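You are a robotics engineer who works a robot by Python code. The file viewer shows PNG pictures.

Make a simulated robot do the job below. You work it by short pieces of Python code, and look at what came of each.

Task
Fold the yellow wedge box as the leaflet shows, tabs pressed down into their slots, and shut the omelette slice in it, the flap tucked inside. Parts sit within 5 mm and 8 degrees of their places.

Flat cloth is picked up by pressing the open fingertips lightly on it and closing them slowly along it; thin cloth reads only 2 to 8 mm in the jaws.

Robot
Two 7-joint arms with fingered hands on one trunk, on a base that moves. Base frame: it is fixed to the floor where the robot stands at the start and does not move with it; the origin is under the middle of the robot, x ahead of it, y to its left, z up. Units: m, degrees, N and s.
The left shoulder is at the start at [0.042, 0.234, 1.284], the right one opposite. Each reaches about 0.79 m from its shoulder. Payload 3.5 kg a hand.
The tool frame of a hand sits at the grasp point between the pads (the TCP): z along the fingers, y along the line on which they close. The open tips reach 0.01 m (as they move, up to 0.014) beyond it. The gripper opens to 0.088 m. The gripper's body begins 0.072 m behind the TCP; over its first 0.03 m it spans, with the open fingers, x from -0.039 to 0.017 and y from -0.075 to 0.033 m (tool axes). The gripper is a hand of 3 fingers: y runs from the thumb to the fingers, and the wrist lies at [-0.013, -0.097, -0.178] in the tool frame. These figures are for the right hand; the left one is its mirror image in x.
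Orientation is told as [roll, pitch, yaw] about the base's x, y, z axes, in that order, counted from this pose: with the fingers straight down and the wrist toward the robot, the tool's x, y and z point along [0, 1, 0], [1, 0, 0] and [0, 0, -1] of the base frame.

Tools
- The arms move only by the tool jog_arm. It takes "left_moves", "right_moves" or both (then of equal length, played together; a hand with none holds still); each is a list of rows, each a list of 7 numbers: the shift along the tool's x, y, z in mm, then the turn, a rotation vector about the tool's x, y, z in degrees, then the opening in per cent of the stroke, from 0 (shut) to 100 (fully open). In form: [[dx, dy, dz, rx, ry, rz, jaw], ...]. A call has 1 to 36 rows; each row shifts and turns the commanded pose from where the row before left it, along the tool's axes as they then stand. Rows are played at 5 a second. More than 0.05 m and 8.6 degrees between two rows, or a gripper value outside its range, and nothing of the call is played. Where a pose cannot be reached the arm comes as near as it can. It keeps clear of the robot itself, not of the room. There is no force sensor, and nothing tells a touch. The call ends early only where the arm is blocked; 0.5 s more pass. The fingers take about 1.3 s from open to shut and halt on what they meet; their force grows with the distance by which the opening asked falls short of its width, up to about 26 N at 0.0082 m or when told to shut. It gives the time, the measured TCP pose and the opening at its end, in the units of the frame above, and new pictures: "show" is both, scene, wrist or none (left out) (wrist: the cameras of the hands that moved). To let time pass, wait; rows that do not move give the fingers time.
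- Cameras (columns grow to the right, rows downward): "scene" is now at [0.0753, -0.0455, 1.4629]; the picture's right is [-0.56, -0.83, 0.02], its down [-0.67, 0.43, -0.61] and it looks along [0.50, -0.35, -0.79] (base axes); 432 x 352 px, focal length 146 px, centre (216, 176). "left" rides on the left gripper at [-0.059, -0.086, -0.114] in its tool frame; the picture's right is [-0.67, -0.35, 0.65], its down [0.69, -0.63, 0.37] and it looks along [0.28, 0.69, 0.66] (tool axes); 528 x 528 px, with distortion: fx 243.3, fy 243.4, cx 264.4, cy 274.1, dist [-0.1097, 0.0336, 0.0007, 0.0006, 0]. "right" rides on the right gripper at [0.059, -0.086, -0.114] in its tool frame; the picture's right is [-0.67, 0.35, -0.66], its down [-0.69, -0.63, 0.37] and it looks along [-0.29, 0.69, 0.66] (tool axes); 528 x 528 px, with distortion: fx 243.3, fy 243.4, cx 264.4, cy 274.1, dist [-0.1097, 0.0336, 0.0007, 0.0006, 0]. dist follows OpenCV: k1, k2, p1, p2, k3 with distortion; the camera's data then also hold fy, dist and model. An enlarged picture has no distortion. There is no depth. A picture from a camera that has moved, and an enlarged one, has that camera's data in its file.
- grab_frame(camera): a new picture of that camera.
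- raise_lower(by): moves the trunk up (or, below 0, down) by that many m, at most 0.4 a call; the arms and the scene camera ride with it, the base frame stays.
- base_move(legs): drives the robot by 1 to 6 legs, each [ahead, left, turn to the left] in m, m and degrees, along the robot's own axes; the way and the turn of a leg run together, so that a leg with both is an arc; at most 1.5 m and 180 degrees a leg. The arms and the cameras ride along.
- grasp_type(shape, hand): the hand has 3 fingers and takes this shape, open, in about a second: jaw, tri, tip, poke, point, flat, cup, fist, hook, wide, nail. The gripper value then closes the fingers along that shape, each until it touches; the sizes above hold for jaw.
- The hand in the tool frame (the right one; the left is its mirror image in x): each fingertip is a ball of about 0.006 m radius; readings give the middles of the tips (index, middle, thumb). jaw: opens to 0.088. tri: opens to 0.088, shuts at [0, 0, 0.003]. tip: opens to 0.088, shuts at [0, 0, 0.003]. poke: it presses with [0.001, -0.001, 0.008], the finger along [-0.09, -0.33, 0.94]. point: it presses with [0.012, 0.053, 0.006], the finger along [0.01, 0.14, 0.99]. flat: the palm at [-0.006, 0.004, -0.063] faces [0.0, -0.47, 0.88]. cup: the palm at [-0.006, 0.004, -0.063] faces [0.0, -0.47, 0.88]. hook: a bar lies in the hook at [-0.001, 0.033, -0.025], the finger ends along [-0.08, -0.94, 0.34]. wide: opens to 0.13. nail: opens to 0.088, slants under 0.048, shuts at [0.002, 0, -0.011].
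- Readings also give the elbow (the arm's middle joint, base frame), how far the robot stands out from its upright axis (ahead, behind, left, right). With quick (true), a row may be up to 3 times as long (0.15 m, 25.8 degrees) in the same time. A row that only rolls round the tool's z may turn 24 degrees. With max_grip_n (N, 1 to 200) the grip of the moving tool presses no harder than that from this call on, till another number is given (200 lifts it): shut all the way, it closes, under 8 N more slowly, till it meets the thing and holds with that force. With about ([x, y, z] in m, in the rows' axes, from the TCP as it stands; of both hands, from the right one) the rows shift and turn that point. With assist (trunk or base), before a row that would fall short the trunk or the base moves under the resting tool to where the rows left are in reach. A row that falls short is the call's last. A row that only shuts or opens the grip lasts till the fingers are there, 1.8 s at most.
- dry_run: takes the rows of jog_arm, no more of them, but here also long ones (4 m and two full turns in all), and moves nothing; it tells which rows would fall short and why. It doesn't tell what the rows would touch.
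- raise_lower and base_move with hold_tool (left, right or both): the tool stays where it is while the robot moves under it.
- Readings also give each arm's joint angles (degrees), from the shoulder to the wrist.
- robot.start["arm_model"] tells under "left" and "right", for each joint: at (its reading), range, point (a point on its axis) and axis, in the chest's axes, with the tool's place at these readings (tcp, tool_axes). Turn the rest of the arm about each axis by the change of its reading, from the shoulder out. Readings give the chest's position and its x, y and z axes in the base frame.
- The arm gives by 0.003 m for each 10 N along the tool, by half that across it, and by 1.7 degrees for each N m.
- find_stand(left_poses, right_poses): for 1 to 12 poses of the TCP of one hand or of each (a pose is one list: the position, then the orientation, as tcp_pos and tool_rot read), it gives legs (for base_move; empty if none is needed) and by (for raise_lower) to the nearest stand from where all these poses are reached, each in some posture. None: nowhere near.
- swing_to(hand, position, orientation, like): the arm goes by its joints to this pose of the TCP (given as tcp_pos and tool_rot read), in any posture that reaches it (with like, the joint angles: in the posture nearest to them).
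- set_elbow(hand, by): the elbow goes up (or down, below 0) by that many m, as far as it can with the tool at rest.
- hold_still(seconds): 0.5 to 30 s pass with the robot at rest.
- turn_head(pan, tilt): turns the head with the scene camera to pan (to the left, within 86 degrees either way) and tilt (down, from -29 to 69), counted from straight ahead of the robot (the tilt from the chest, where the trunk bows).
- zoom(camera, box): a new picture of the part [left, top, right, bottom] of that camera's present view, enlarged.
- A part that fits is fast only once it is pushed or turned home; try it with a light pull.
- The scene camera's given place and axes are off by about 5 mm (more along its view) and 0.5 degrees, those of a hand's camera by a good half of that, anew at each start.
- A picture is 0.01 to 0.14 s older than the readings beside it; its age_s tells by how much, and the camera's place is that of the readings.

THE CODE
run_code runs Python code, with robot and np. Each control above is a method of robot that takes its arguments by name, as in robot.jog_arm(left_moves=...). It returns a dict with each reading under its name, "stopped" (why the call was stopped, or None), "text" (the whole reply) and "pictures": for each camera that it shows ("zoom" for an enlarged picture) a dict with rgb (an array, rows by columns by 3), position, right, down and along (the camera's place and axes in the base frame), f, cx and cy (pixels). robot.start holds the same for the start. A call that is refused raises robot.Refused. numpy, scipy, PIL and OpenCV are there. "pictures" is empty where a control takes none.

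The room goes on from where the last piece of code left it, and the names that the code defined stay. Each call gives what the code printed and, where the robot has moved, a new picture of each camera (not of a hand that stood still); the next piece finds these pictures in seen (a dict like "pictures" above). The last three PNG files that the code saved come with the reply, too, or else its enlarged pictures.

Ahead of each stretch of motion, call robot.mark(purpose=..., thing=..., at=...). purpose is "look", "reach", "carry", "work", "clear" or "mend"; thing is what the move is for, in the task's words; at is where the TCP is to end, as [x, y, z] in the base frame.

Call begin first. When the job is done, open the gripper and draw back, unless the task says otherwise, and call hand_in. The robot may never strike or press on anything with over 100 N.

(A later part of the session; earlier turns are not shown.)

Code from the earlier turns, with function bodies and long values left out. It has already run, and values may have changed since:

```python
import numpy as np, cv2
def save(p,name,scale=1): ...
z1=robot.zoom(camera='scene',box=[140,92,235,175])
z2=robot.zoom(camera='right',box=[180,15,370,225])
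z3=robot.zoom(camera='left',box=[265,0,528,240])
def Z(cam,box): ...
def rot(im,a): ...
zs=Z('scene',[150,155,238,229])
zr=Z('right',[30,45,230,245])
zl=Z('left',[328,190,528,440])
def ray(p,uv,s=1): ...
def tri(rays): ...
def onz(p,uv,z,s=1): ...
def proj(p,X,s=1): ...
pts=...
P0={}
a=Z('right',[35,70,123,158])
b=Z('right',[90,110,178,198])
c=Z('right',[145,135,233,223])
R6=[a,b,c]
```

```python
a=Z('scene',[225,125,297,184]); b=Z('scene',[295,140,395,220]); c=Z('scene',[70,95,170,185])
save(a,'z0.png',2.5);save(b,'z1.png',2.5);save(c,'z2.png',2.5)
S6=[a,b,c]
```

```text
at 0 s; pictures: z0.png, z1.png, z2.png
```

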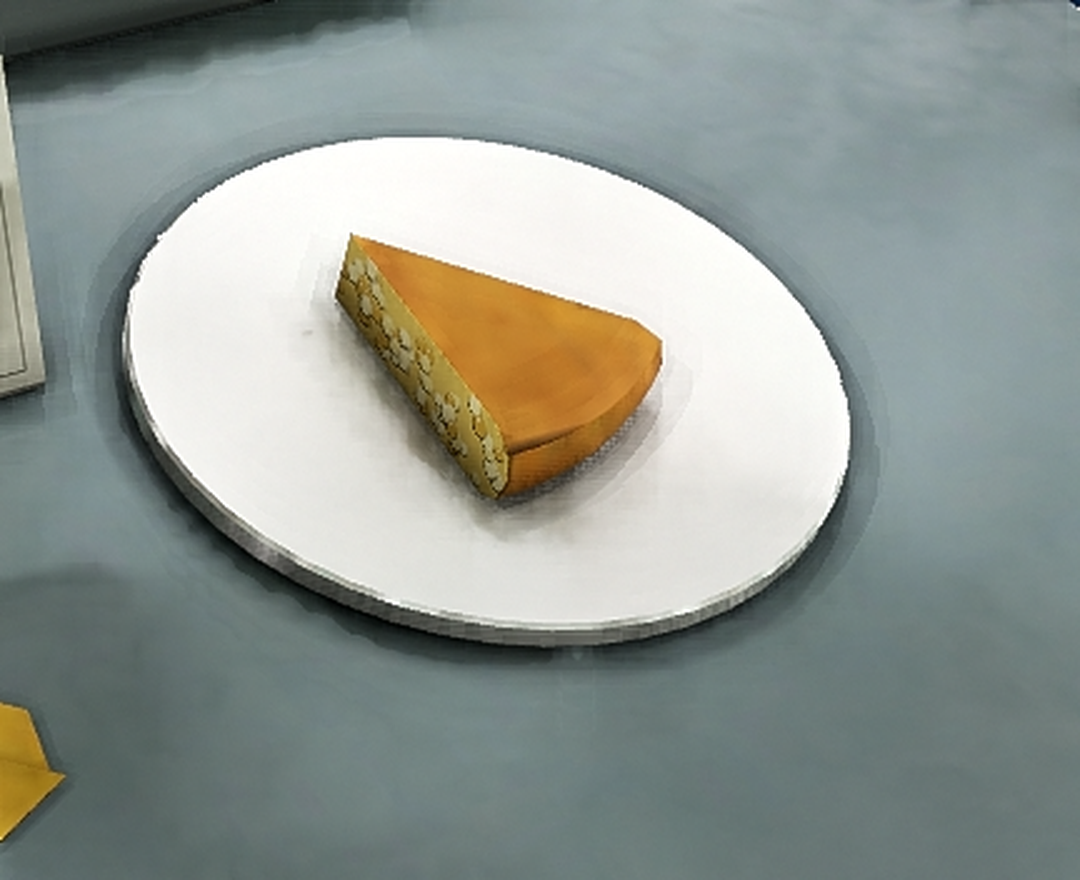

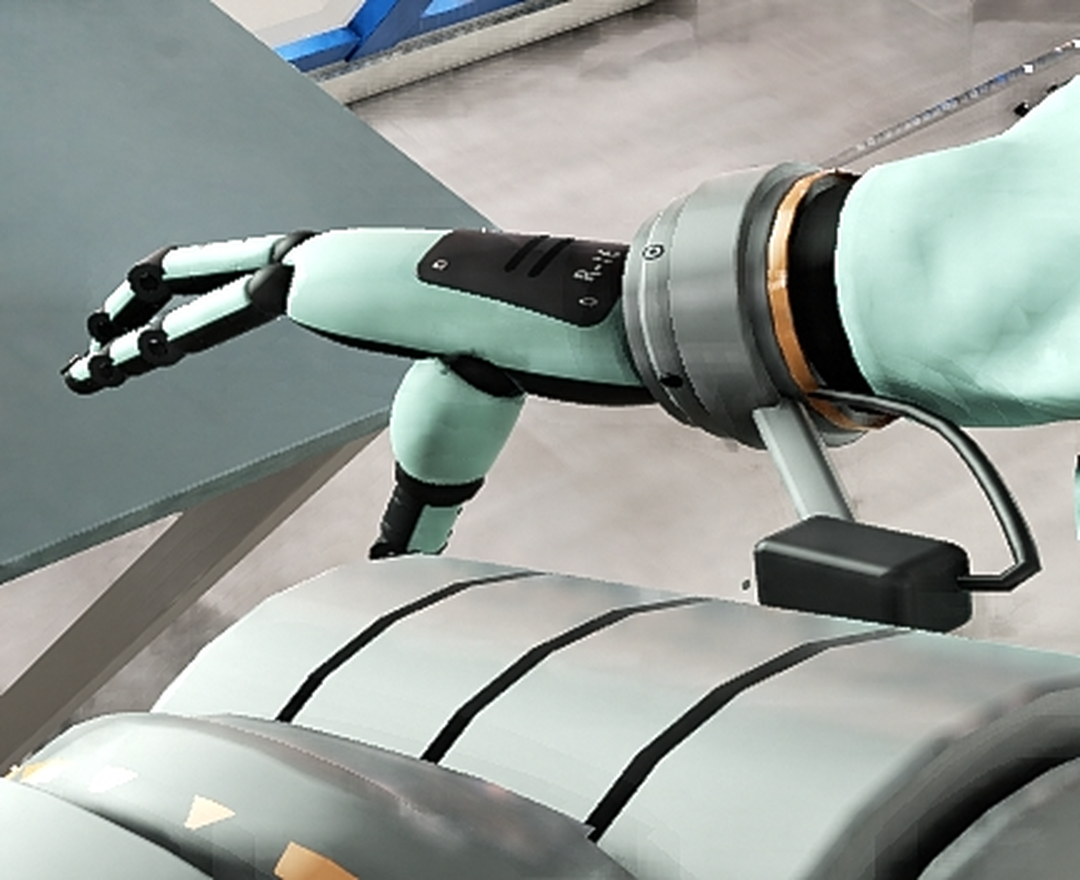

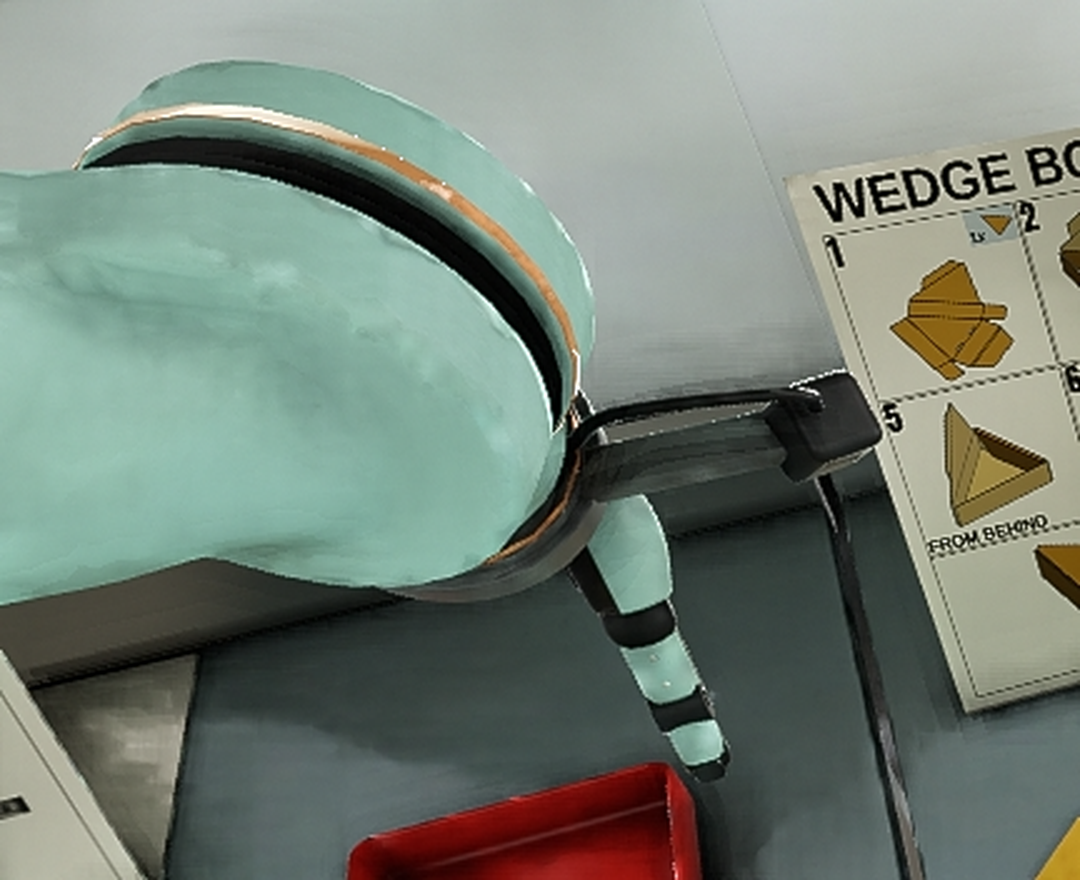

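```python
from scipy.optimize import least_squares
from scipy.spatial.transform import Rotation as Rot
def corr(p,c):
    # c: 3 shift (cam axes, m), 3 rotvec (cam axes, rad)
    A=np.stack([p['right'],p['down'],p['along']],1)
    U,_,Vt=np.linalg.svd(A); A=U@Vt
    q=dict(p); q['position']=np.array(p['position'])+A@c[:3]
    B=A@Rot.from_rotvec(c[3:6]).as_matrix()
    q['right'],q['down'],q['along']=B[:,0],B[:,1],B[:,2]
    return q
names=list(pts)
def res(x,flat=True):
    cs=x[:18].reshape(3,6); X=x[19:].reshape(-1,3); z0=x[18]
    cams=[corr(zs,cs[0]),corr(zr,cs[1]),corr(zl,cs[2])]
    r=[]
    for i,k in enumerate(names):
        for cam,uv,s in zip(cams,pts[k],(2.5,2,2)):
            if uv: r+=list((proj(cam,X[i],s)[0]-uv)/1.5)
        r.append((X[i,2]-z0)/0.003)
    r+=list(cs[0,:3]/np.array([.004,.004,.007]))+list(cs[0,3:]/np.radians(.4))
    for j in (1,2): r+=list(cs[j,:3]/np.array([.0025,.0025,.004]))+list(cs[j,3:]/np.radians(.25))
    return np.array(r)
x0=np.r_[np.zeros(18),0.795,np.array([P0[k] for k in names]).ravel()]
s=least_squares(res,x0,loss='soft_l1')
cs=s.x[:18].reshape(3,6);print(cs[:,:3]*1000,np.degrees(cs[:,3:]),s.x[18],s.cost)
P1={k:v for k,v in zip(names,s.x[19:].reshape(-1,3))}
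for k in names: print(k,P1[k])
CAL={'scene':cs[0],'right':cs[1],'left':cs[2]}
def ortho(p,x0,x1,y0,y1,z,mm=1.0):
    xs=np.arange(x1,x0,-mm/1000); ys=np.arange(y1,y0,-mm/1000)
    XX,YY=np.meshgrid(xs,ys,indexing='ij')
    uv=proj(p,np.stack([XX.ravel(),YY.ravel(),np.full(XX.size,z)],1)).reshape(*XX.shape,2).astype(np.float32)
    return cv2.remap(np.asarray(p['rgb']).astype(np.uint8),uv[...,0],uv[...,1],cv2.INTER_CUBIC)
zw=Z('scene',[90,85,330,280])
o=ortho(corr(zw,cs[0]),0.0,0.9,-0.9,0.3,s.x[18]-0.002,1.0)
for x in np.arange(0,0.91,0.1):
    r_=int(round((0.9-x)*1000)); cv2.line(o,(0,r_),(1200,r_),(255,255,255),1); cv2.putText(o,f'{x:.1f}',(2,r_-2),0,.5,(255,0,0),1)
for y in np.arange(-0.9,0.31,0.1):
    c_=int(round((0.3-y)*1000)); cv2.line(o,(c_,0),(c_,900),(255,255,255),1); cv2.putText(o,f'{y:.1f}',(c_+2,14),0,.5,(255,0,0),1)
save(o,'z0.png')
```

```text
[[ 3.3469  2.073  -1.3563]
 [ 4.456  -0.8372  1.8151]
 [-0.1824  2.633   2.0176]] [[ 0.0496  0.7307  0.3673]
 [ 0.1234  0.0112  0.0491]
 [-0.0489  0.0077  0.2084]] 0.802277913145154 14.574931530890192
Lw_far [ 0.6275 -0.1997  0.8017]
apexL [ 0.5841 -0.2294  0.8033]
apexR [ 0.579  -0.2371  0.803 ]
Rw_far [ 0.5714 -0.2886  0.802 ]
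Lw_near [ 0.5181 -0.0444  0.8021]
baseL [ 0.4765 -0.0725  0.8022]
baseR [ 0.391  -0.2105  0.8031]
Lear_in [ 0.4436 -0.0242  0.8022]
Lear_out [ 0.4764 -0.0003  0.8021]
Lear_ch [ 0.4916 -0.0078  0.8015]
Rear_in [ 0.3323 -0.2038  0.8026]
Rear_out [ 0.3273 -0.2429  0.8018]
Rear_ch [ 0.3408 -0.2526  0.8025]
Rw_near [ 0.3848 -0.2597  0.8019]
lid_near [ 0.3912 -0.2628  0.8026]
lid_corner [ 0.4324 -0.4068  0.8028]
lid_apex [ 0.5734 -0.2944  0.8019]
flap1 [ 0.5393 -0.3215  0.802 ]
flap2 [ 0.5379 -0.3559  0.8028]
flap3 [ 0.4651 -0.4146  0.8031]
flap4 [ 0.4391 -0.4043  0.8017]
endL [ 0.4296 -0.0452  0.8015]
endR [ 0.3456 -0.1803  0.8021]
stripL [ 0.4219 -0.0466  0.802 ]
stripR [ 0.3434 -0.1728  0.8017]
inL [ 0.3671 -0.0388  0.802 ]
inR [ 0.3113 -0.1286  0.8029]
slot1a [ 0.4616 -0.1063  0.8034]
slot1b [ 0.4429 -0.1289  0.8011]
slot2a [ 0.4306 -0.157   0.803 ]
slot2b [ 0.4111 -0.18    0.8021]
at 0 s; pictures: z0.png
```

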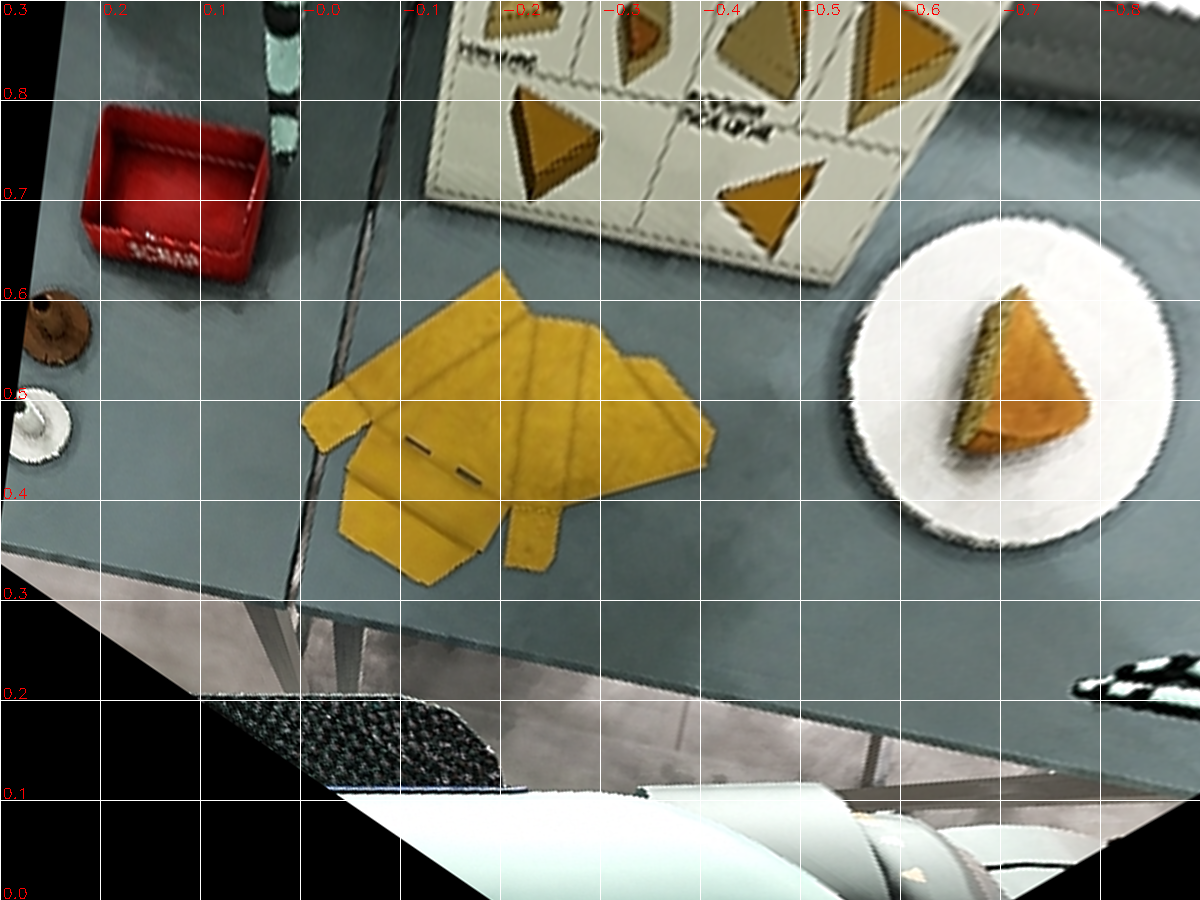

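```python
a=Z('right',[170,345,258,433]); b=Z('right',[250,215,338,303]); c=Z('scene',[298,155,334,184])
save(a,'z0.png',2);save(b,'z1.png',2);save(c,'z2.png',2.5)
for z,h in ((a,'right'),(b,'right')):
    pass
def Rt(rpy):
    return Rot.from_euler('xyz',rpy,degrees=True).as_matrix()@np.array([[0,1,0],[1,0,0],[0,0,-1]]).T
st=robot.start
R=Rt(st['right_tool_rot']); tips=np.array(st['right_tcp_pos'])+np.array(st['right_fingertips'])@R.T
print(proj(a,tips,2),proj(b,tips,2),proj(c,tips,2.5))
print(proj(corr(a,cs[1]),tips,2),proj(corr(b,cs[1]),tips,2),proj(corr(c,cs[0]),tips,2.5))
import inspect
print([m for m in dir(robot) if not m.startswith('_')])
```

```text
[[1229.2064 -874.1438]
 [1340.2765 -737.3749]
 [ 585.5453  567.9737]] [[ 301.0817  609.279 ]
 [ 421.3763  757.4067]
 [-396.0361 2171.1657]] [[ 275.1291  601.6988]
 [ 337.6297  557.6369]
 [1145.3373 1223.7957]]
[[1165.219  -857.1808]
 [1279.1943 -719.5158]
 [ 474.4192  616.3438]] [[ 231.78    627.6508]
 [ 355.2212  776.749 ]
 [-516.3913 2223.553 ]] [[ 161.4256  570.9903]
 [ 222.9251  527.2284]
 [1013.9513 1177.6966]]
['Refused', 'start']
at 0 s; pictures: z0.png, z1.png, z2.png
```

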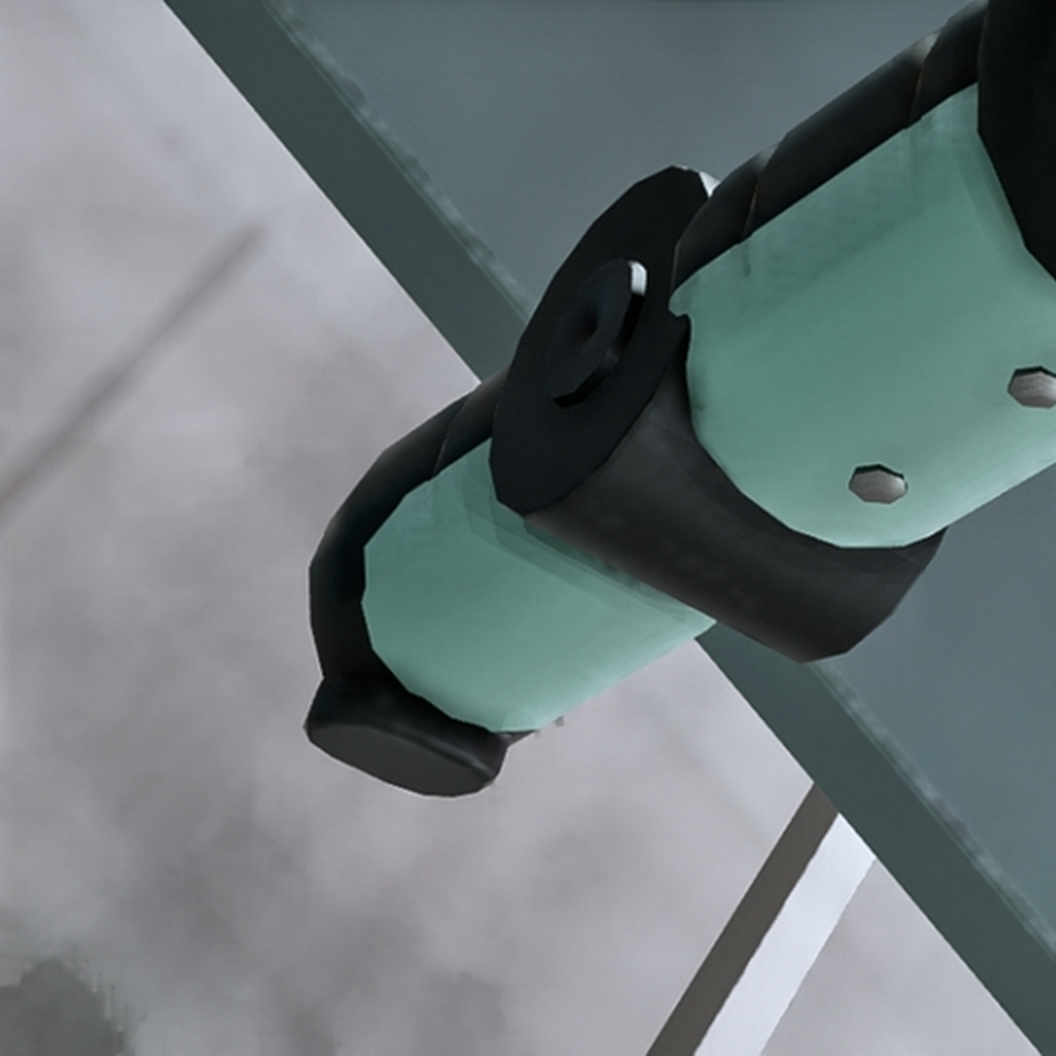

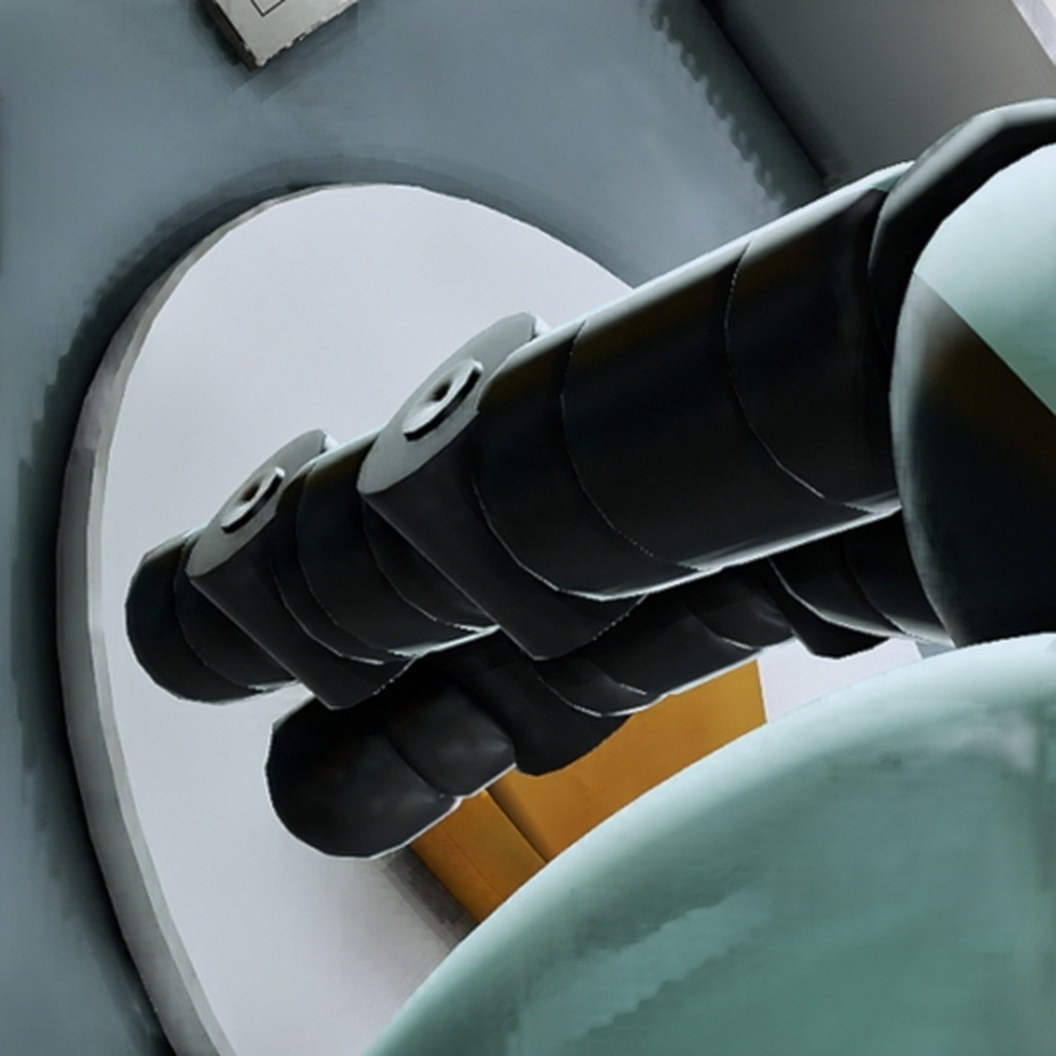

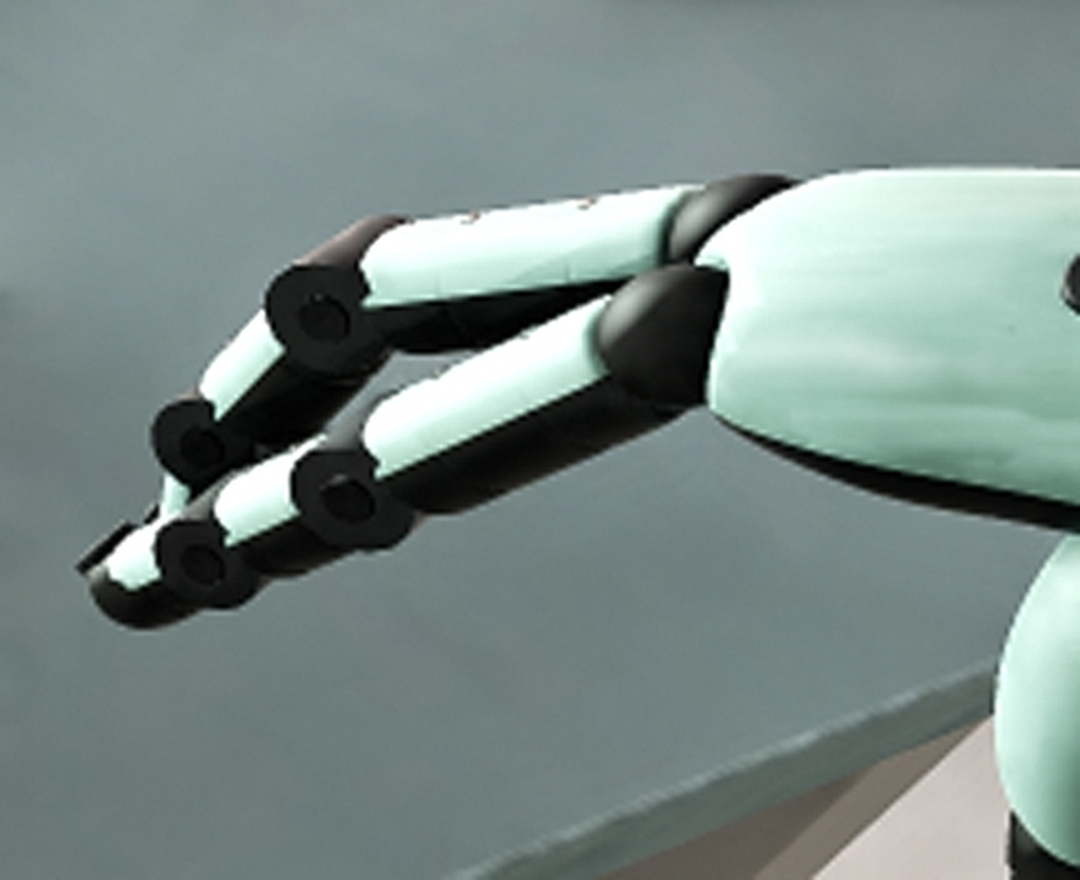

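```python
AM=robot.start['arm_model']
R0=np.array([[0,1,0],[1,0,0],[0,0,-1.]]).T
def Rt(rpy): return Rot.from_euler('xyz',rpy,degrees=True).as_matrix()@R0
def rpy_of(R): return Rot.from_matrix(R@R0.T).as_euler('xyz',degrees=True)
def orth(A):
    U,_,Vt=np.linalg.svd(A); return U@Vt
def fk(h,q,full=False):
    m=AM[h]; Rm=np.eye(3); t=np.zeros(3); P=[];A=[]
    for i in range(7):
        a=np.array(m['axis'][i]);a/=np.linalg.norm(a); p=np.array(m['point'][i])
        P.append(Rm@p+t);A.append(Rm@a)
        Ri=Rot.from_rotvec(a*np.radians(q[i]-m['at'][i])).as_matrix()
        t=t+Rm@(p-Ri@p); Rm=Rm@Ri
    tcp=Rm@np.array(m['tcp'])+t; Rtool=Rm@orth(np.array(m['tool_axes']).T)
    return (tcp,Rtool,np.array(P),np.array(A)) if full else (tcp,Rtool)
def ik(h,pos,R,chest,q0,w=0.02,iters=150):
    cp,cR=chest; p=cR.T@(np.array(pos)-cp); Rc=cR.T@R
    rg=np.array(AM[h]['range']); q=np.array(q0,float)
    for it in range(iters):
        t,Rr,P,A=fk(h,q,True)
        e=np.r_[p-t,0.2*Rot.from_matrix(Rc@Rr.T).as_rotvec()]
        if np.linalg.norm(e)<2e-4: break
        J=np.r_[np.cross(A,t-P).T,0.2*A.T]
        dq=J.T@np.linalg.solve(J@J.T+w**2*np.eye(6),e)
        dq*=min(1,0.25/np.abs(dq).max())
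        q=np.clip(q+np.degrees(dq),rg[:,0]+2,rg[:,1]-2)
    return q,np.linalg.norm(e)
def chest_of(s): return np.array(s['chest position']),orth(np.array(s['chest axes']).T)
O=(P1['baseL']+P1['baseR'])/2; ap=(P1['apexL']+P1['apexR'])/2
hb=np.degrees(np.arctan2(*(ap-O)[[1,0]])); print(O,hb, np.degrees(np.arctan2(*(P1['baseL']-P1['baseR'])[[1,0]]))-90)
BOX=dict(O=np.array([O[0],O[1],0.800]),h=hb)
def B(u,v,z=0):
    c,s_=np.cos(np.radians(BOX['h'])),np.sin(np.radians(BOX['h']))
    return BOX['O']+np.array([c*u-s_*v,s_*u+c*v,z])/1000
def toB(X):
    c,s_=np.cos(np.radians(BOX['h'])),np.sin(np.radians(BOX['h'])); d=(np.array(X)-BOX['O'])*1000
    return np.array([c*d[0]+s_*d[1],-s_*d[0]+c*d[1],d[2]])
for k in names: print(k,toB(P1[k]).round(1))
Lp=[list(B(102,99,5))+[0,26,34],list(B(70,30,40))+[0,50,34],list(B(80,5,5))+[0,-15,-100],list(B(-45,110,25))+[0,10,0]]
Rp=[list(B(58,-5,5))+[0,-10,40],list(B(18,-133,5))+[0,26,-98],list(B(15,-60,40))+[0,50,-98],list(B(0,0,30))+[0,0,-32],[0.47,-0.65,0.83,0,0,-60]]
r=robot.find_stand(left_poses=[[float(x) for x in p] for p in Lp],right_poses=[[float(x) for x in p] for p in Rp]); print(r['text'])
```

```text
[ 0.4338 -0.1415  0.8026] -31.82786519052627 -31.780826748889183
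Lw_far [195.3  52.8   1.7]
apexL [174.1   4.6   3.3]
apexR [173.9  -4.6   3. ]
Rw_far [194.5 -52.3   2. ]
Lw_near [ 20.4 127.    2.1]
baseL [-0.1 81.2  2.2]
baseR [  0.1 -81.2   3.1]
Lear_in [-53.5 104.9   2.2]
Lear_out [-38.3 142.5   2.1]
Lear_ch [-21.4 144.1   1.5]
Rear_in [ -53.4 -106.3    2.6]
Rear_out [ -37.  -142.3    1.8]
Rear_ch [ -20.4 -143.4    2.5]
Rw_near [  20.7 -126.2    1.9]
lid_near [  27.8 -125.5    2.6]
lid_corner [ 138.7 -226.1    2.8]
lid_apex [199.3 -56.2   1.9]
flap1 [184.6 -97.2   2. ]
flap2 [ 201.5 -127.2    2.8]
flap3 [ 170.6 -215.5    3.1]
flap4 [ 143.2 -220.5    1.7]
endL [-54.4  79.7   1.5]
endR [-54.5 -79.5   2.1]
stripL [-60.1  74.4   2. ]
stripR [-60.3 -74.3   1.7]
inL [-110.8   52.2    2. ]
inR [-110.8  -53.6    2.9]
slot1a [ 5.  44.6  3.4]
slot1b [ 1.1 15.5  1.1]
slot2a [  5.5 -14.8   3. ]
slot2b [  1.1 -44.6   2.1]
legs: [[0.0, -0.075, 0.0]]
by: -0.3
at 0 s; pictures: scene
```

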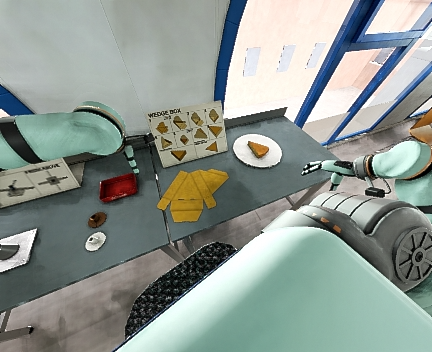

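```python
rng=np.random.default_rng(0)
def Rz(a): return Rot.from_euler('z',a,degrees=True).as_matrix()
cp0,cR0=chest_of(robot.start)
def chest_at(x,y,hd,dz,dx=0):
    return Rz(hd)@(cp0+[dx,0,dz])+[x,y,0], Rz(hd)@cR0
def sols(h,pos,R,chest,n=12):
    rg=np.array(AM[h]['range']); out=[]
    for i in range(n):
        q0=rg[:,0]+(rg[:,1]-rg[:,0])*(0.15+0.7*rng.random(7))
        q,e=ik(h,pos,R,chest,q0,iters=60)
        if e<1e-3: out.append(q)
    return out
def wristc(h,pos,R):
    w=np.array([-0.013 if h=='right' else 0.013,-0.097,-0.178]); return np.array(pos)+R@w
for h in ('left','right'):
    t,Rr,P,A=fk(h,AM[h]['at'],True)
    print(h,'in tool:',((P-t)@Rr),(A@Rr)[4:], 'links',np.linalg.norm(np.diff(P,axis=0),axis=1))
for stand in [(0,0,-22,-0.1),(0,0,-22,-0.2),(-0.01,-0.07,-12,-0.2),(0,0,-22,-0.3)]:
    ch=chest_at(*stand); print(stand)
    for h,PP in (('left',Lp),('right',Rp)):
        for p in PP:
            S=sols(h,p[:3],Rt(p[3:]),ch,6)
            print(' ',h,np.round(p,2),len(S),[int(q[3]) for q in S])
```

```text
left in tool: [[ 0.1844 -0.4493 -0.1372]
 [ 0.2448 -0.4288 -0.1588]
 [ 0.2678 -0.3436 -0.1782]
 [ 0.2941 -0.1368 -0.22  ]
 [ 0.2042 -0.1046 -0.21  ]
 [ 0.0126 -0.0969 -0.1778]
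 [ 0.0127 -0.0638 -0.1339]] [[ 0.9854 -0.0399 -0.1656]
 [ 0.4779 -0.8777  0.0351]
 [ 0.0001 -0.6018 -0.7987]] links [0.0674 0.0903 0.2127 0.096  0.1944 0.055 ]
right in tool: [[ 0.3104 -0.0804 -0.1814]
 [ 0.245  -0.0952 -0.1885]
 [ 0.2114 -0.1641 -0.1406]
 [ 0.1063 -0.3154 -0.0342]
 [ 0.0497 -0.2505 -0.0762]
 [-0.0127 -0.0969 -0.1779]
 [-0.0127 -0.0638 -0.1339]] [[-0.3208  0.7897 -0.5229]
 [ 0.5357  0.8443 -0.01  ]
 [ 0.      0.6018  0.7986]] links [0.0674 0.0904 0.2127 0.0959 0.1944 0.055 ]
(0, 0, -22, -0.1)
  left [ 0.57 -0.11  0.8   0.   26.   34.  ] 4 [48, 49, 48, 49]
  left [ 0.51 -0.15  0.84  0.   50.   34.  ] 3 [52, 52, 51]
  left [   0.5    -0.18    0.8     0.    -15.   -100.  ] 5 [61, 61, 61, 61, 61]
  left [ 0.45 -0.02  0.82  0.   10.    0.  ] 5 [112, 112, 110, 110, 110]
  right [  0.48  -0.18   0.8    0.   -10.    40.  ] 5 [78, 78, 76, 77, 76]
  right [  0.38  -0.26   0.8    0.    26.   -98.  ] 1 [89]
  right [  0.41  -0.2    0.84   0.    50.   -98.  ] 3 [84, 85, 86]
  right [  0.43  -0.14   0.83   0.     0.   -32.  ] 3 [91, 91, 89]
  right [  0.47  -0.65   0.83   0.     0.   -60.  ] 0 []
(0, 0, -22, -0.2)
  left [ 0.57 -0.11  0.8   0.   26.   34.  ] 6 [61, 61, 60, 60, 60, 60]
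  left [ 0.51 -0.15  0.84  0.   50.   34.  ] 3 [61, 61, 61]
  left [   0.5    -0.18    0.8     0.    -15.   -100.  ] 3 [75, 75, 75]
  left [ 0.45 -0.02  0.82  0.   10.    0.  ] 5 [118, 119, 119, 118, 119]
  right [  0.48  -0.18   0.8    0.   -10.    40.  ] 6 [88, 89, 89, 88, 89, 87]
  right [  0.38  -0.26   0.8    0.    26.   -98.  ] 3 [99, 98, 98]
  right [  0.41  -0.2    0.84   0.    50.   -98.  ] 2 [91, 92]
  right [  0.43  -0.14   0.83   0.     0.   -32.  ] 4 [99, 99, 97, 97]
  right [  0.47  -0.65   0.83   0.     0.   -60.  ] 4 [35, 36, 36, 35]
(-0.01, -0.07, -12, -0.2)
  left [ 0.57 -0.11  0.8   0.   26.   34.  ] 4 [54, 53, 54, 54]
  left [ 0.51 -0.15  0.84  0.   50.   34.  ] 4 [54, 54, 54, 54]
  left [   0.5    -0.18    0.8     0.    -15.   -100.  ] 4 [68, 68, 68, 68]
  left [ 0.45 -0.02  0.82  0.   10.    0.  ] 4 [117, 116, 116, 117]
  right [  0.48  -0.18   0.8    0.   -10.    40.  ] 5 [96, 97, 97, 97, 96]
  right [  0.38  -0.26   0.8    0.    26.   -98.  ] 2 [106, 106]
  right [  0.41  -0.2    0.84   0.    50.   -98.  ] 3 [100, 101, 101]
  right [  0.43  -0.14   0.83   0.     0.   -32.  ] 3 [99, 98, 97]
  right [  0.47  -0.65   0.83   0.     0.   -60.  ] 5 [72, 71, 72, 71, 71]
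(0, 0, -22, -0.3)
  left [ 0.57 -0.11  0.8   0.   26.   34.  ] 2 [63, 62]
  left [ 0.51 -0.15  0.84  0.   50.   34.  ] 3 [61, 61, 61]
  left [   0.5    -0.18    0.8     0.    -15.   -100.  ] 3 [81, 80, 81]
  left [ 0.45 -0.02  0.82  0.   10.    0.  ] 4 [120, 121, 120, 120]
  right [  0.48  -0.18   0.8    0.   -10.    40.  ] 4 [92, 92, 93, 92]
  right [  0.38  -0.26   0.8    0.    26.   -98.  ] 1 [100]
  right [  0.41  -0.2    0.84   0.    50.   -98.  ] 2 [93, 93]
  right [  0.43  -0.14   0.83   0.     0.   -32.  ] 1 [101]
  right [  0.47  -0.65   0.83   0.     0.   -60.  ] 2 [39, 39]
at 0 s; pictures: none, as the robot has not moved
```

```python
a=Z('scene',[110,215,270,345]); b=Z('right',[0,110,220,350]); 
save(a,'z0.png',2.2);save(b,'z1.png',1.8)
VIEWS=[('scene',zs),('right',zr),('left',zl)]+[('right',z) for z in R6]
VIEWS+=[('scene',Z('scene',[153,162,233,227])),('left',Z('left',[385,215,473,303])),('left',Z('left',[385,290,473,378])),('left',Z('left',[440,350,528,438])),('left',Z('left',[440,190,528,278])),('right',Z('right',[60,50,148,138]))]
SL0=[('scene',S6[0]),('right',Z('right',[240,220,340,320]))]
LEAF=[('scene',z1['pictures']['zoom']),('right',z2['pictures']['zoom']),('left',z3['pictures']['zoom'])]
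for nm,(u1,u2) in {'BL':((229,642),(100,443)),'BR':((775,497),(511,1031)),'TL':((73,178),(510,42)),'TR':((716,70),(927,724))}.items():
    print(nm,tri([ray(corr(LEAF[0][1],cs[0]),u1,2),ray(corr(LEAF[1][1],cs[1]),u2,2)]))
```

```text
BL (array([ 0.6978, -0.1241,  0.8047]), [np.float64(0.0), np.float64(0.0)])
BR (array([ 0.6077, -0.5317,  0.8064]), [np.float64(0.8), np.float64(0.8)])
TL (array([ 0.8389, -0.1557,  1.0653]), [np.float64(1.0), np.float64(1.0)])
TR (array([ 0.7536, -0.563 ,  1.0643]), [np.float64(0.3), np.float64(0.3)])
at 0 s; pictures: z0.png, z1.png
```

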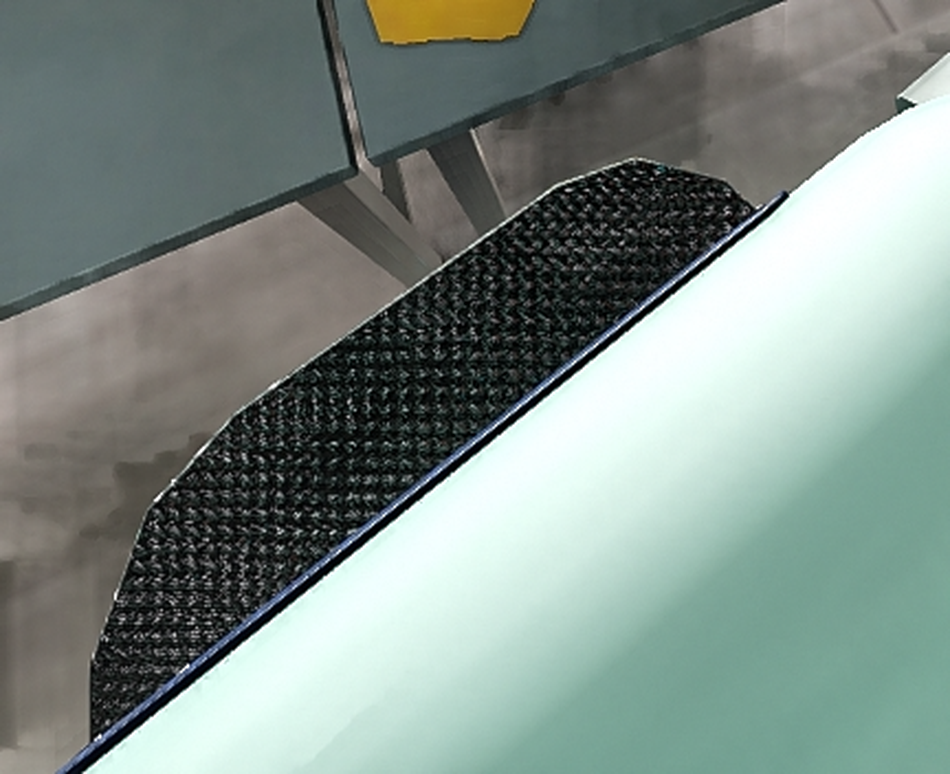

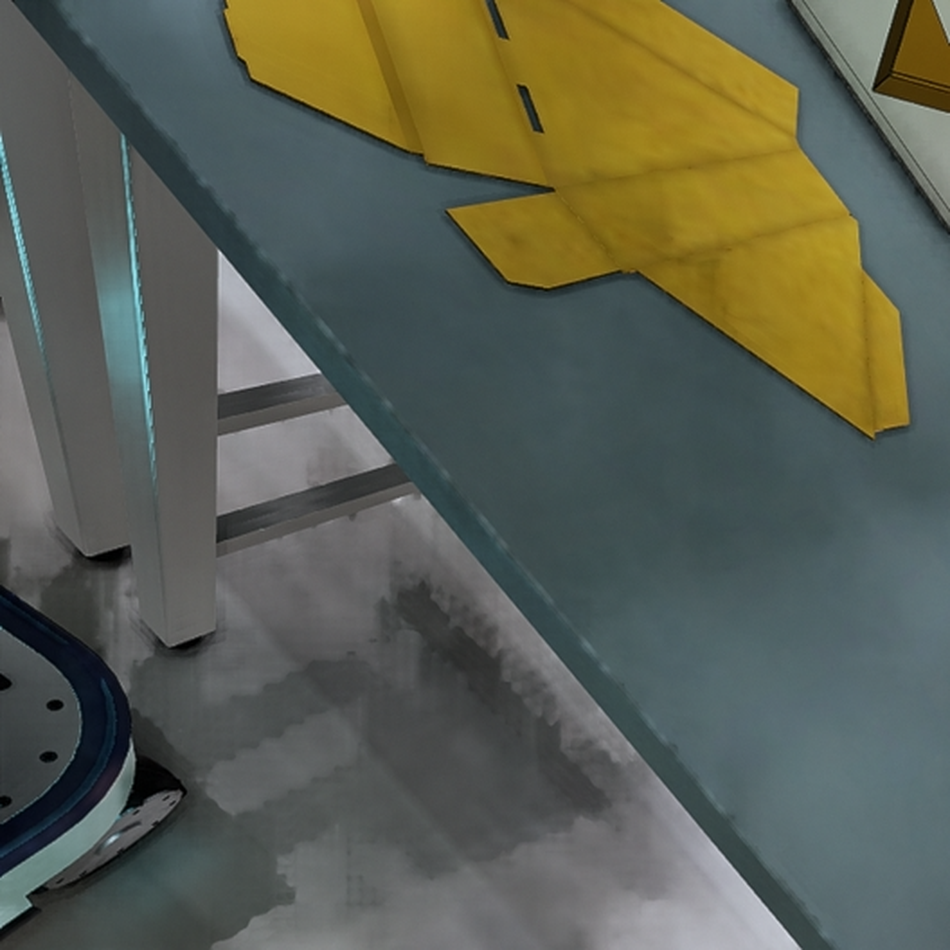

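```python
bb=corr(b,cs[1])
for nm,uv,z in [('foot1',(165,645),0.015),('foot1b',(216,628),0.015),('foot1c',(140,620),0.015),('foot2',(85,555),0.015)]:
    print(nm,onz(bb,uv,z,1.8))
for z in (0.1,0.2,0.3):
    print(z,[onz(bb,uv,z,1.8)[:2] for uv in [(0,585),(95,655),(130,710),(125,770),(70,830),(0,865)]])
print('wheel',onz(bb,(185,793),0.08,1.8))
```

```text
foot1 [ 0.3149 -0.058   0.015 ]
foot1b [ 0.3547 -0.0685  0.015 ]
foot1c [ 0.3201 -0.0265  0.015 ]
foot2 [0.3384 0.0497 0.015 ]
0.1 [array([0.2578, 0.0233]), array([ 0.2552, -0.0629]), array([ 0.2357, -0.1167]), array([ 0.1968, -0.1561]), array([ 0.1414, -0.1718]), array([ 0.099 , -0.1644])]
0.2 [array([ 0.236, -0.018]), array([ 0.2337, -0.0964]), array([ 0.216 , -0.1453]), array([ 0.1806, -0.1811]), array([ 0.1302, -0.1953]), array([ 0.0917, -0.1886])]
0.3 [array([ 0.2143, -0.0594]), array([ 0.2121, -0.1298]), array([ 0.1962, -0.1738]), array([ 0.1644, -0.206 ]), array([ 0.1191, -0.2188]), array([ 0.0845, -0.2128])]
wheel [ 0.2105 -0.1953  0.08  ]
at 0 s; pictures: none, as the robot has not moved
```

```python
robot.mark(purpose='reach',thing='yellow wedge box',at=[0.48,-0.17,0.80])
r=robot.base_move(legs=[[-0.005,-0.04,-20]]); print(r['text'])
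r=robot.raise_lower(by=-0.17); print(r['text'])
r=robot.turn_head(pan=0,tilt=45); print(r['text'])
S=r
```

```text
time: 1.9
left_tcp_pos: [0.4251, -0.2116, 1.1237]
left_tool_rot: [0.1, 0.0, -20.0]
left_opening: 0.0876
left_shape: jaw
left_fingertips: [[-0.0054, 0.0492, 0.0017], [0.0079, 0.0506, 0.0031], [-0.0001, -0.0503, 0.0008]]
left_joint angles: [100.0, 35.6, -82.6, 104.3, 92.6, -97.2, 123.5]
left_elbow: [0.3971, 0.1094, 1.3463]
right_tcp_pos: [-0.082, -0.5286, 1.0786]
right_tool_rot: [0.2, 0.1, -20.1]
right_opening: 0.0875
right_shape: jaw
right_fingertips: [[0.0047, 0.0496, 0.0022], [-0.0088, 0.0499, 0.0037], [0.0001, -0.05, 0.0017]]
right_joint angles: [-49.1, 28.2, 74.2, 139.3, -123.7, 104.9, 128.2]
right_elbow: [-0.3429, -0.3161, 1.1138]
trunk travel left (down, up): [-0.338, 0.117]
robot x, y, heading: [-0.0113, -0.0385, -19.8]
stands out: [0.535, 0.286, 0.335, 0.557]
chest position: [-0.0286, -0.0345, 1.2631]
chest axes: [[0.9389, -0.3419, -0.0384], [0.3422, 0.9396, 0.0019], [0.0355, -0.0149, 0.9993]]
head pan, tilt: [-33.8, 50.7]
time: 4.5
left_tcp_pos: [0.4263, -0.2115, 0.9549]
left_tool_rot: [0.1, -0.1, -20.1]
left_opening: 0.0876
left_shape: jaw
left_fingertips: [[-0.0054, 0.0492, 0.0017], [0.0079, 0.0506, 0.0031], [-0.0001, -0.0503, 0.0008]]
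left_joint angles: [120.2, 40.6, -89.4, 115.9, 98.4, -96.4, 134.6]
left_elbow: [0.4365, 0.0929, 1.2091]
right_tcp_pos: [-0.0813, -0.5277, 0.9094]
right_tool_rot: [0.1, -0.2, -20.0]
right_opening: 0.0875
right_shape: jaw
right_fingertips: [[0.0047, 0.0496, 0.0022], [-0.0088, 0.0499, 0.0037], [0.0001, -0.05, 0.0017]]
right_joint angles: [-55.6, 20.1, 80.2, 138.0, -105.8, 93.2, 122.0]
right_elbow: [-0.3177, -0.2786, 0.9946]
trunk travel left (down, up): [-0.168, 0.287]
robot x, y, heading: [-0.0113, -0.0385, -19.8]
stands out: [0.535, 0.285, 0.34, 0.554]
chest position: [0.0228, -0.0518, 1.0855]
chest axes: [[0.917, -0.3335, -0.2186], [0.342, 0.9397, 0.0011], [0.205, -0.0758, 0.9758]]
head pan, tilt: [-33.8, 50.7]
time: 5.9
left_tcp_pos: [0.4262, -0.2109, 0.9531]
left_tool_rot: [0.2, 0.0, -20.1]
left_opening: 0.0876
left_shape: jaw
left_fingertips: [[-0.0054, 0.0492, 0.0017], [0.0079, 0.0506, 0.0031], [-0.0001, -0.0503, 0.0008]]
left_joint angles: [120.0, 40.5, -89.4, 115.9, 98.2, -96.4, 134.6]
left_elbow: [0.4352, 0.0921, 1.2091]
right_tcp_pos: [-0.0817, -0.5278, 0.91]
right_tool_rot: [0.1, -0.1, -20.0]
right_opening: 0.0875
right_shape: jaw
right_fingertips: [[0.0047, 0.0496, 0.0022], [-0.0088, 0.0499, 0.0037], [0.0001, -0.05, 0.0017]]
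right_joint angles: [-55.5, 20.1, 80.0, 138.0, -106.0, 93.2, 122.1]
right_elbow: [-0.3244, -0.2768, 0.9922]
trunk travel left (down, up): [-0.168, 0.287]
robot x, y, heading: [-0.0113, -0.0385, -19.8]
stands out: [0.535, 0.284, 0.34, 0.554]
chest position: [0.0233, -0.052, 1.0856]
chest axes: [[0.917, -0.3335, -0.219], [0.3421, 0.9397, 0.0011], [0.2054, -0.0759, 0.9757]]
head pan, tilt: [0.1, 45.0]
at 6 s; pictures: scene, right, left
```

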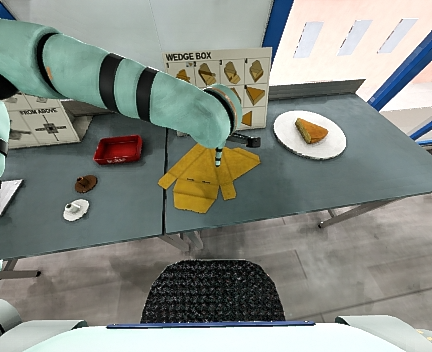

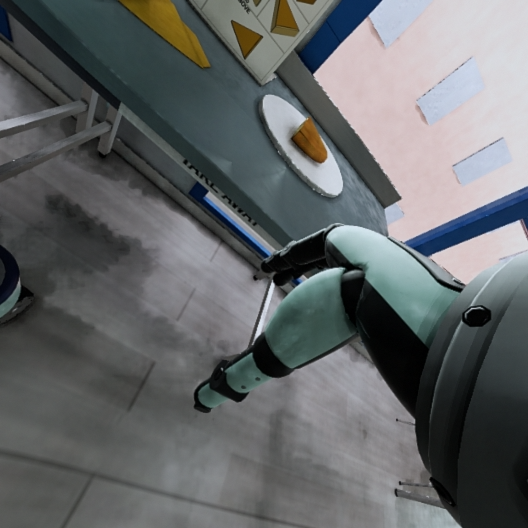

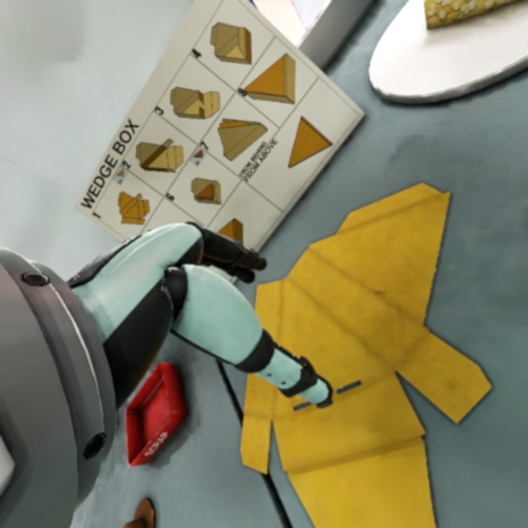

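```python
V2=[('scene',Z('scene',[155,135,265,225])),('left',Z('left',[230,170,500,440])),('left',Z('left',[230,300,458,528])),('left',Z('left',[330,170,470,310])),('left',Z('left',[380,310,500,430])),('right',Z('right',[110,0,220,110]))]
SL0+=[('scene',Z('scene',[272,100,344,159])),('right',Z('right',[262,100,350,188])),('left',Z('left',[410,0,528,118]))]
save(SL0[2][1],'z0.png',2.5);save(SL0[3][1],'z1.png',2)
robot.mark(purpose='reach',thing='yellow wedge box',at=[0.48,-0.17,0.80])
r=robot.grasp_type(shape='poke',hand='left'); 
r=robot.grasp_type(shape='poke',hand='right'); print(r['text']); S=r
```

```text
time: 9.1
left_tcp_pos: [0.4263, -0.2109, 0.9528]
left_tool_rot: [0.2, 0.0, -20.1]
left_opening: 0.0
left_shape: poke
left_fingertips: [[-0.0026, -0.0004, 0.003], [0.0075, -0.0028, -0.0395], [-0.0057, -0.0023, -0.0354]]
left_joint angles: [119.9, 40.5, -89.4, 115.9, 98.2, -96.4, 134.6]
left_elbow: [0.4352, 0.0921, 1.2091]
right_tcp_pos: [-0.0818, -0.5278, 0.9098]
right_tool_rot: [0.1, -0.1, -20.0]
right_opening: 0.0
right_shape: poke
right_fingertips: [[0.0022, 0.0018, 0.0032], [-0.0078, -0.0028, -0.0354], [0.0106, 0.0, -0.0302]]
right_joint angles: [-55.5, 20.1, 80.0, 138.0, -106.0, 93.2, 122.1]
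right_elbow: [-0.3244, -0.2768, 0.9922]
trunk travel left (down, up): [-0.168, 0.287]
robot x, y, heading: [-0.0113, -0.0385, -19.8]
stands out: [0.507, 0.284, 0.34, 0.554]
chest position: [0.0233, -0.052, 1.0856]
chest axes: [[0.917, -0.3335, -0.2189], [0.3421, 0.9397, 0.0011], [0.2054, -0.0759, 0.9757]]
head pan, tilt: [0.1, 45.0]
at 9 s; pictures: scene, right, left, z0.png, z1.png
```

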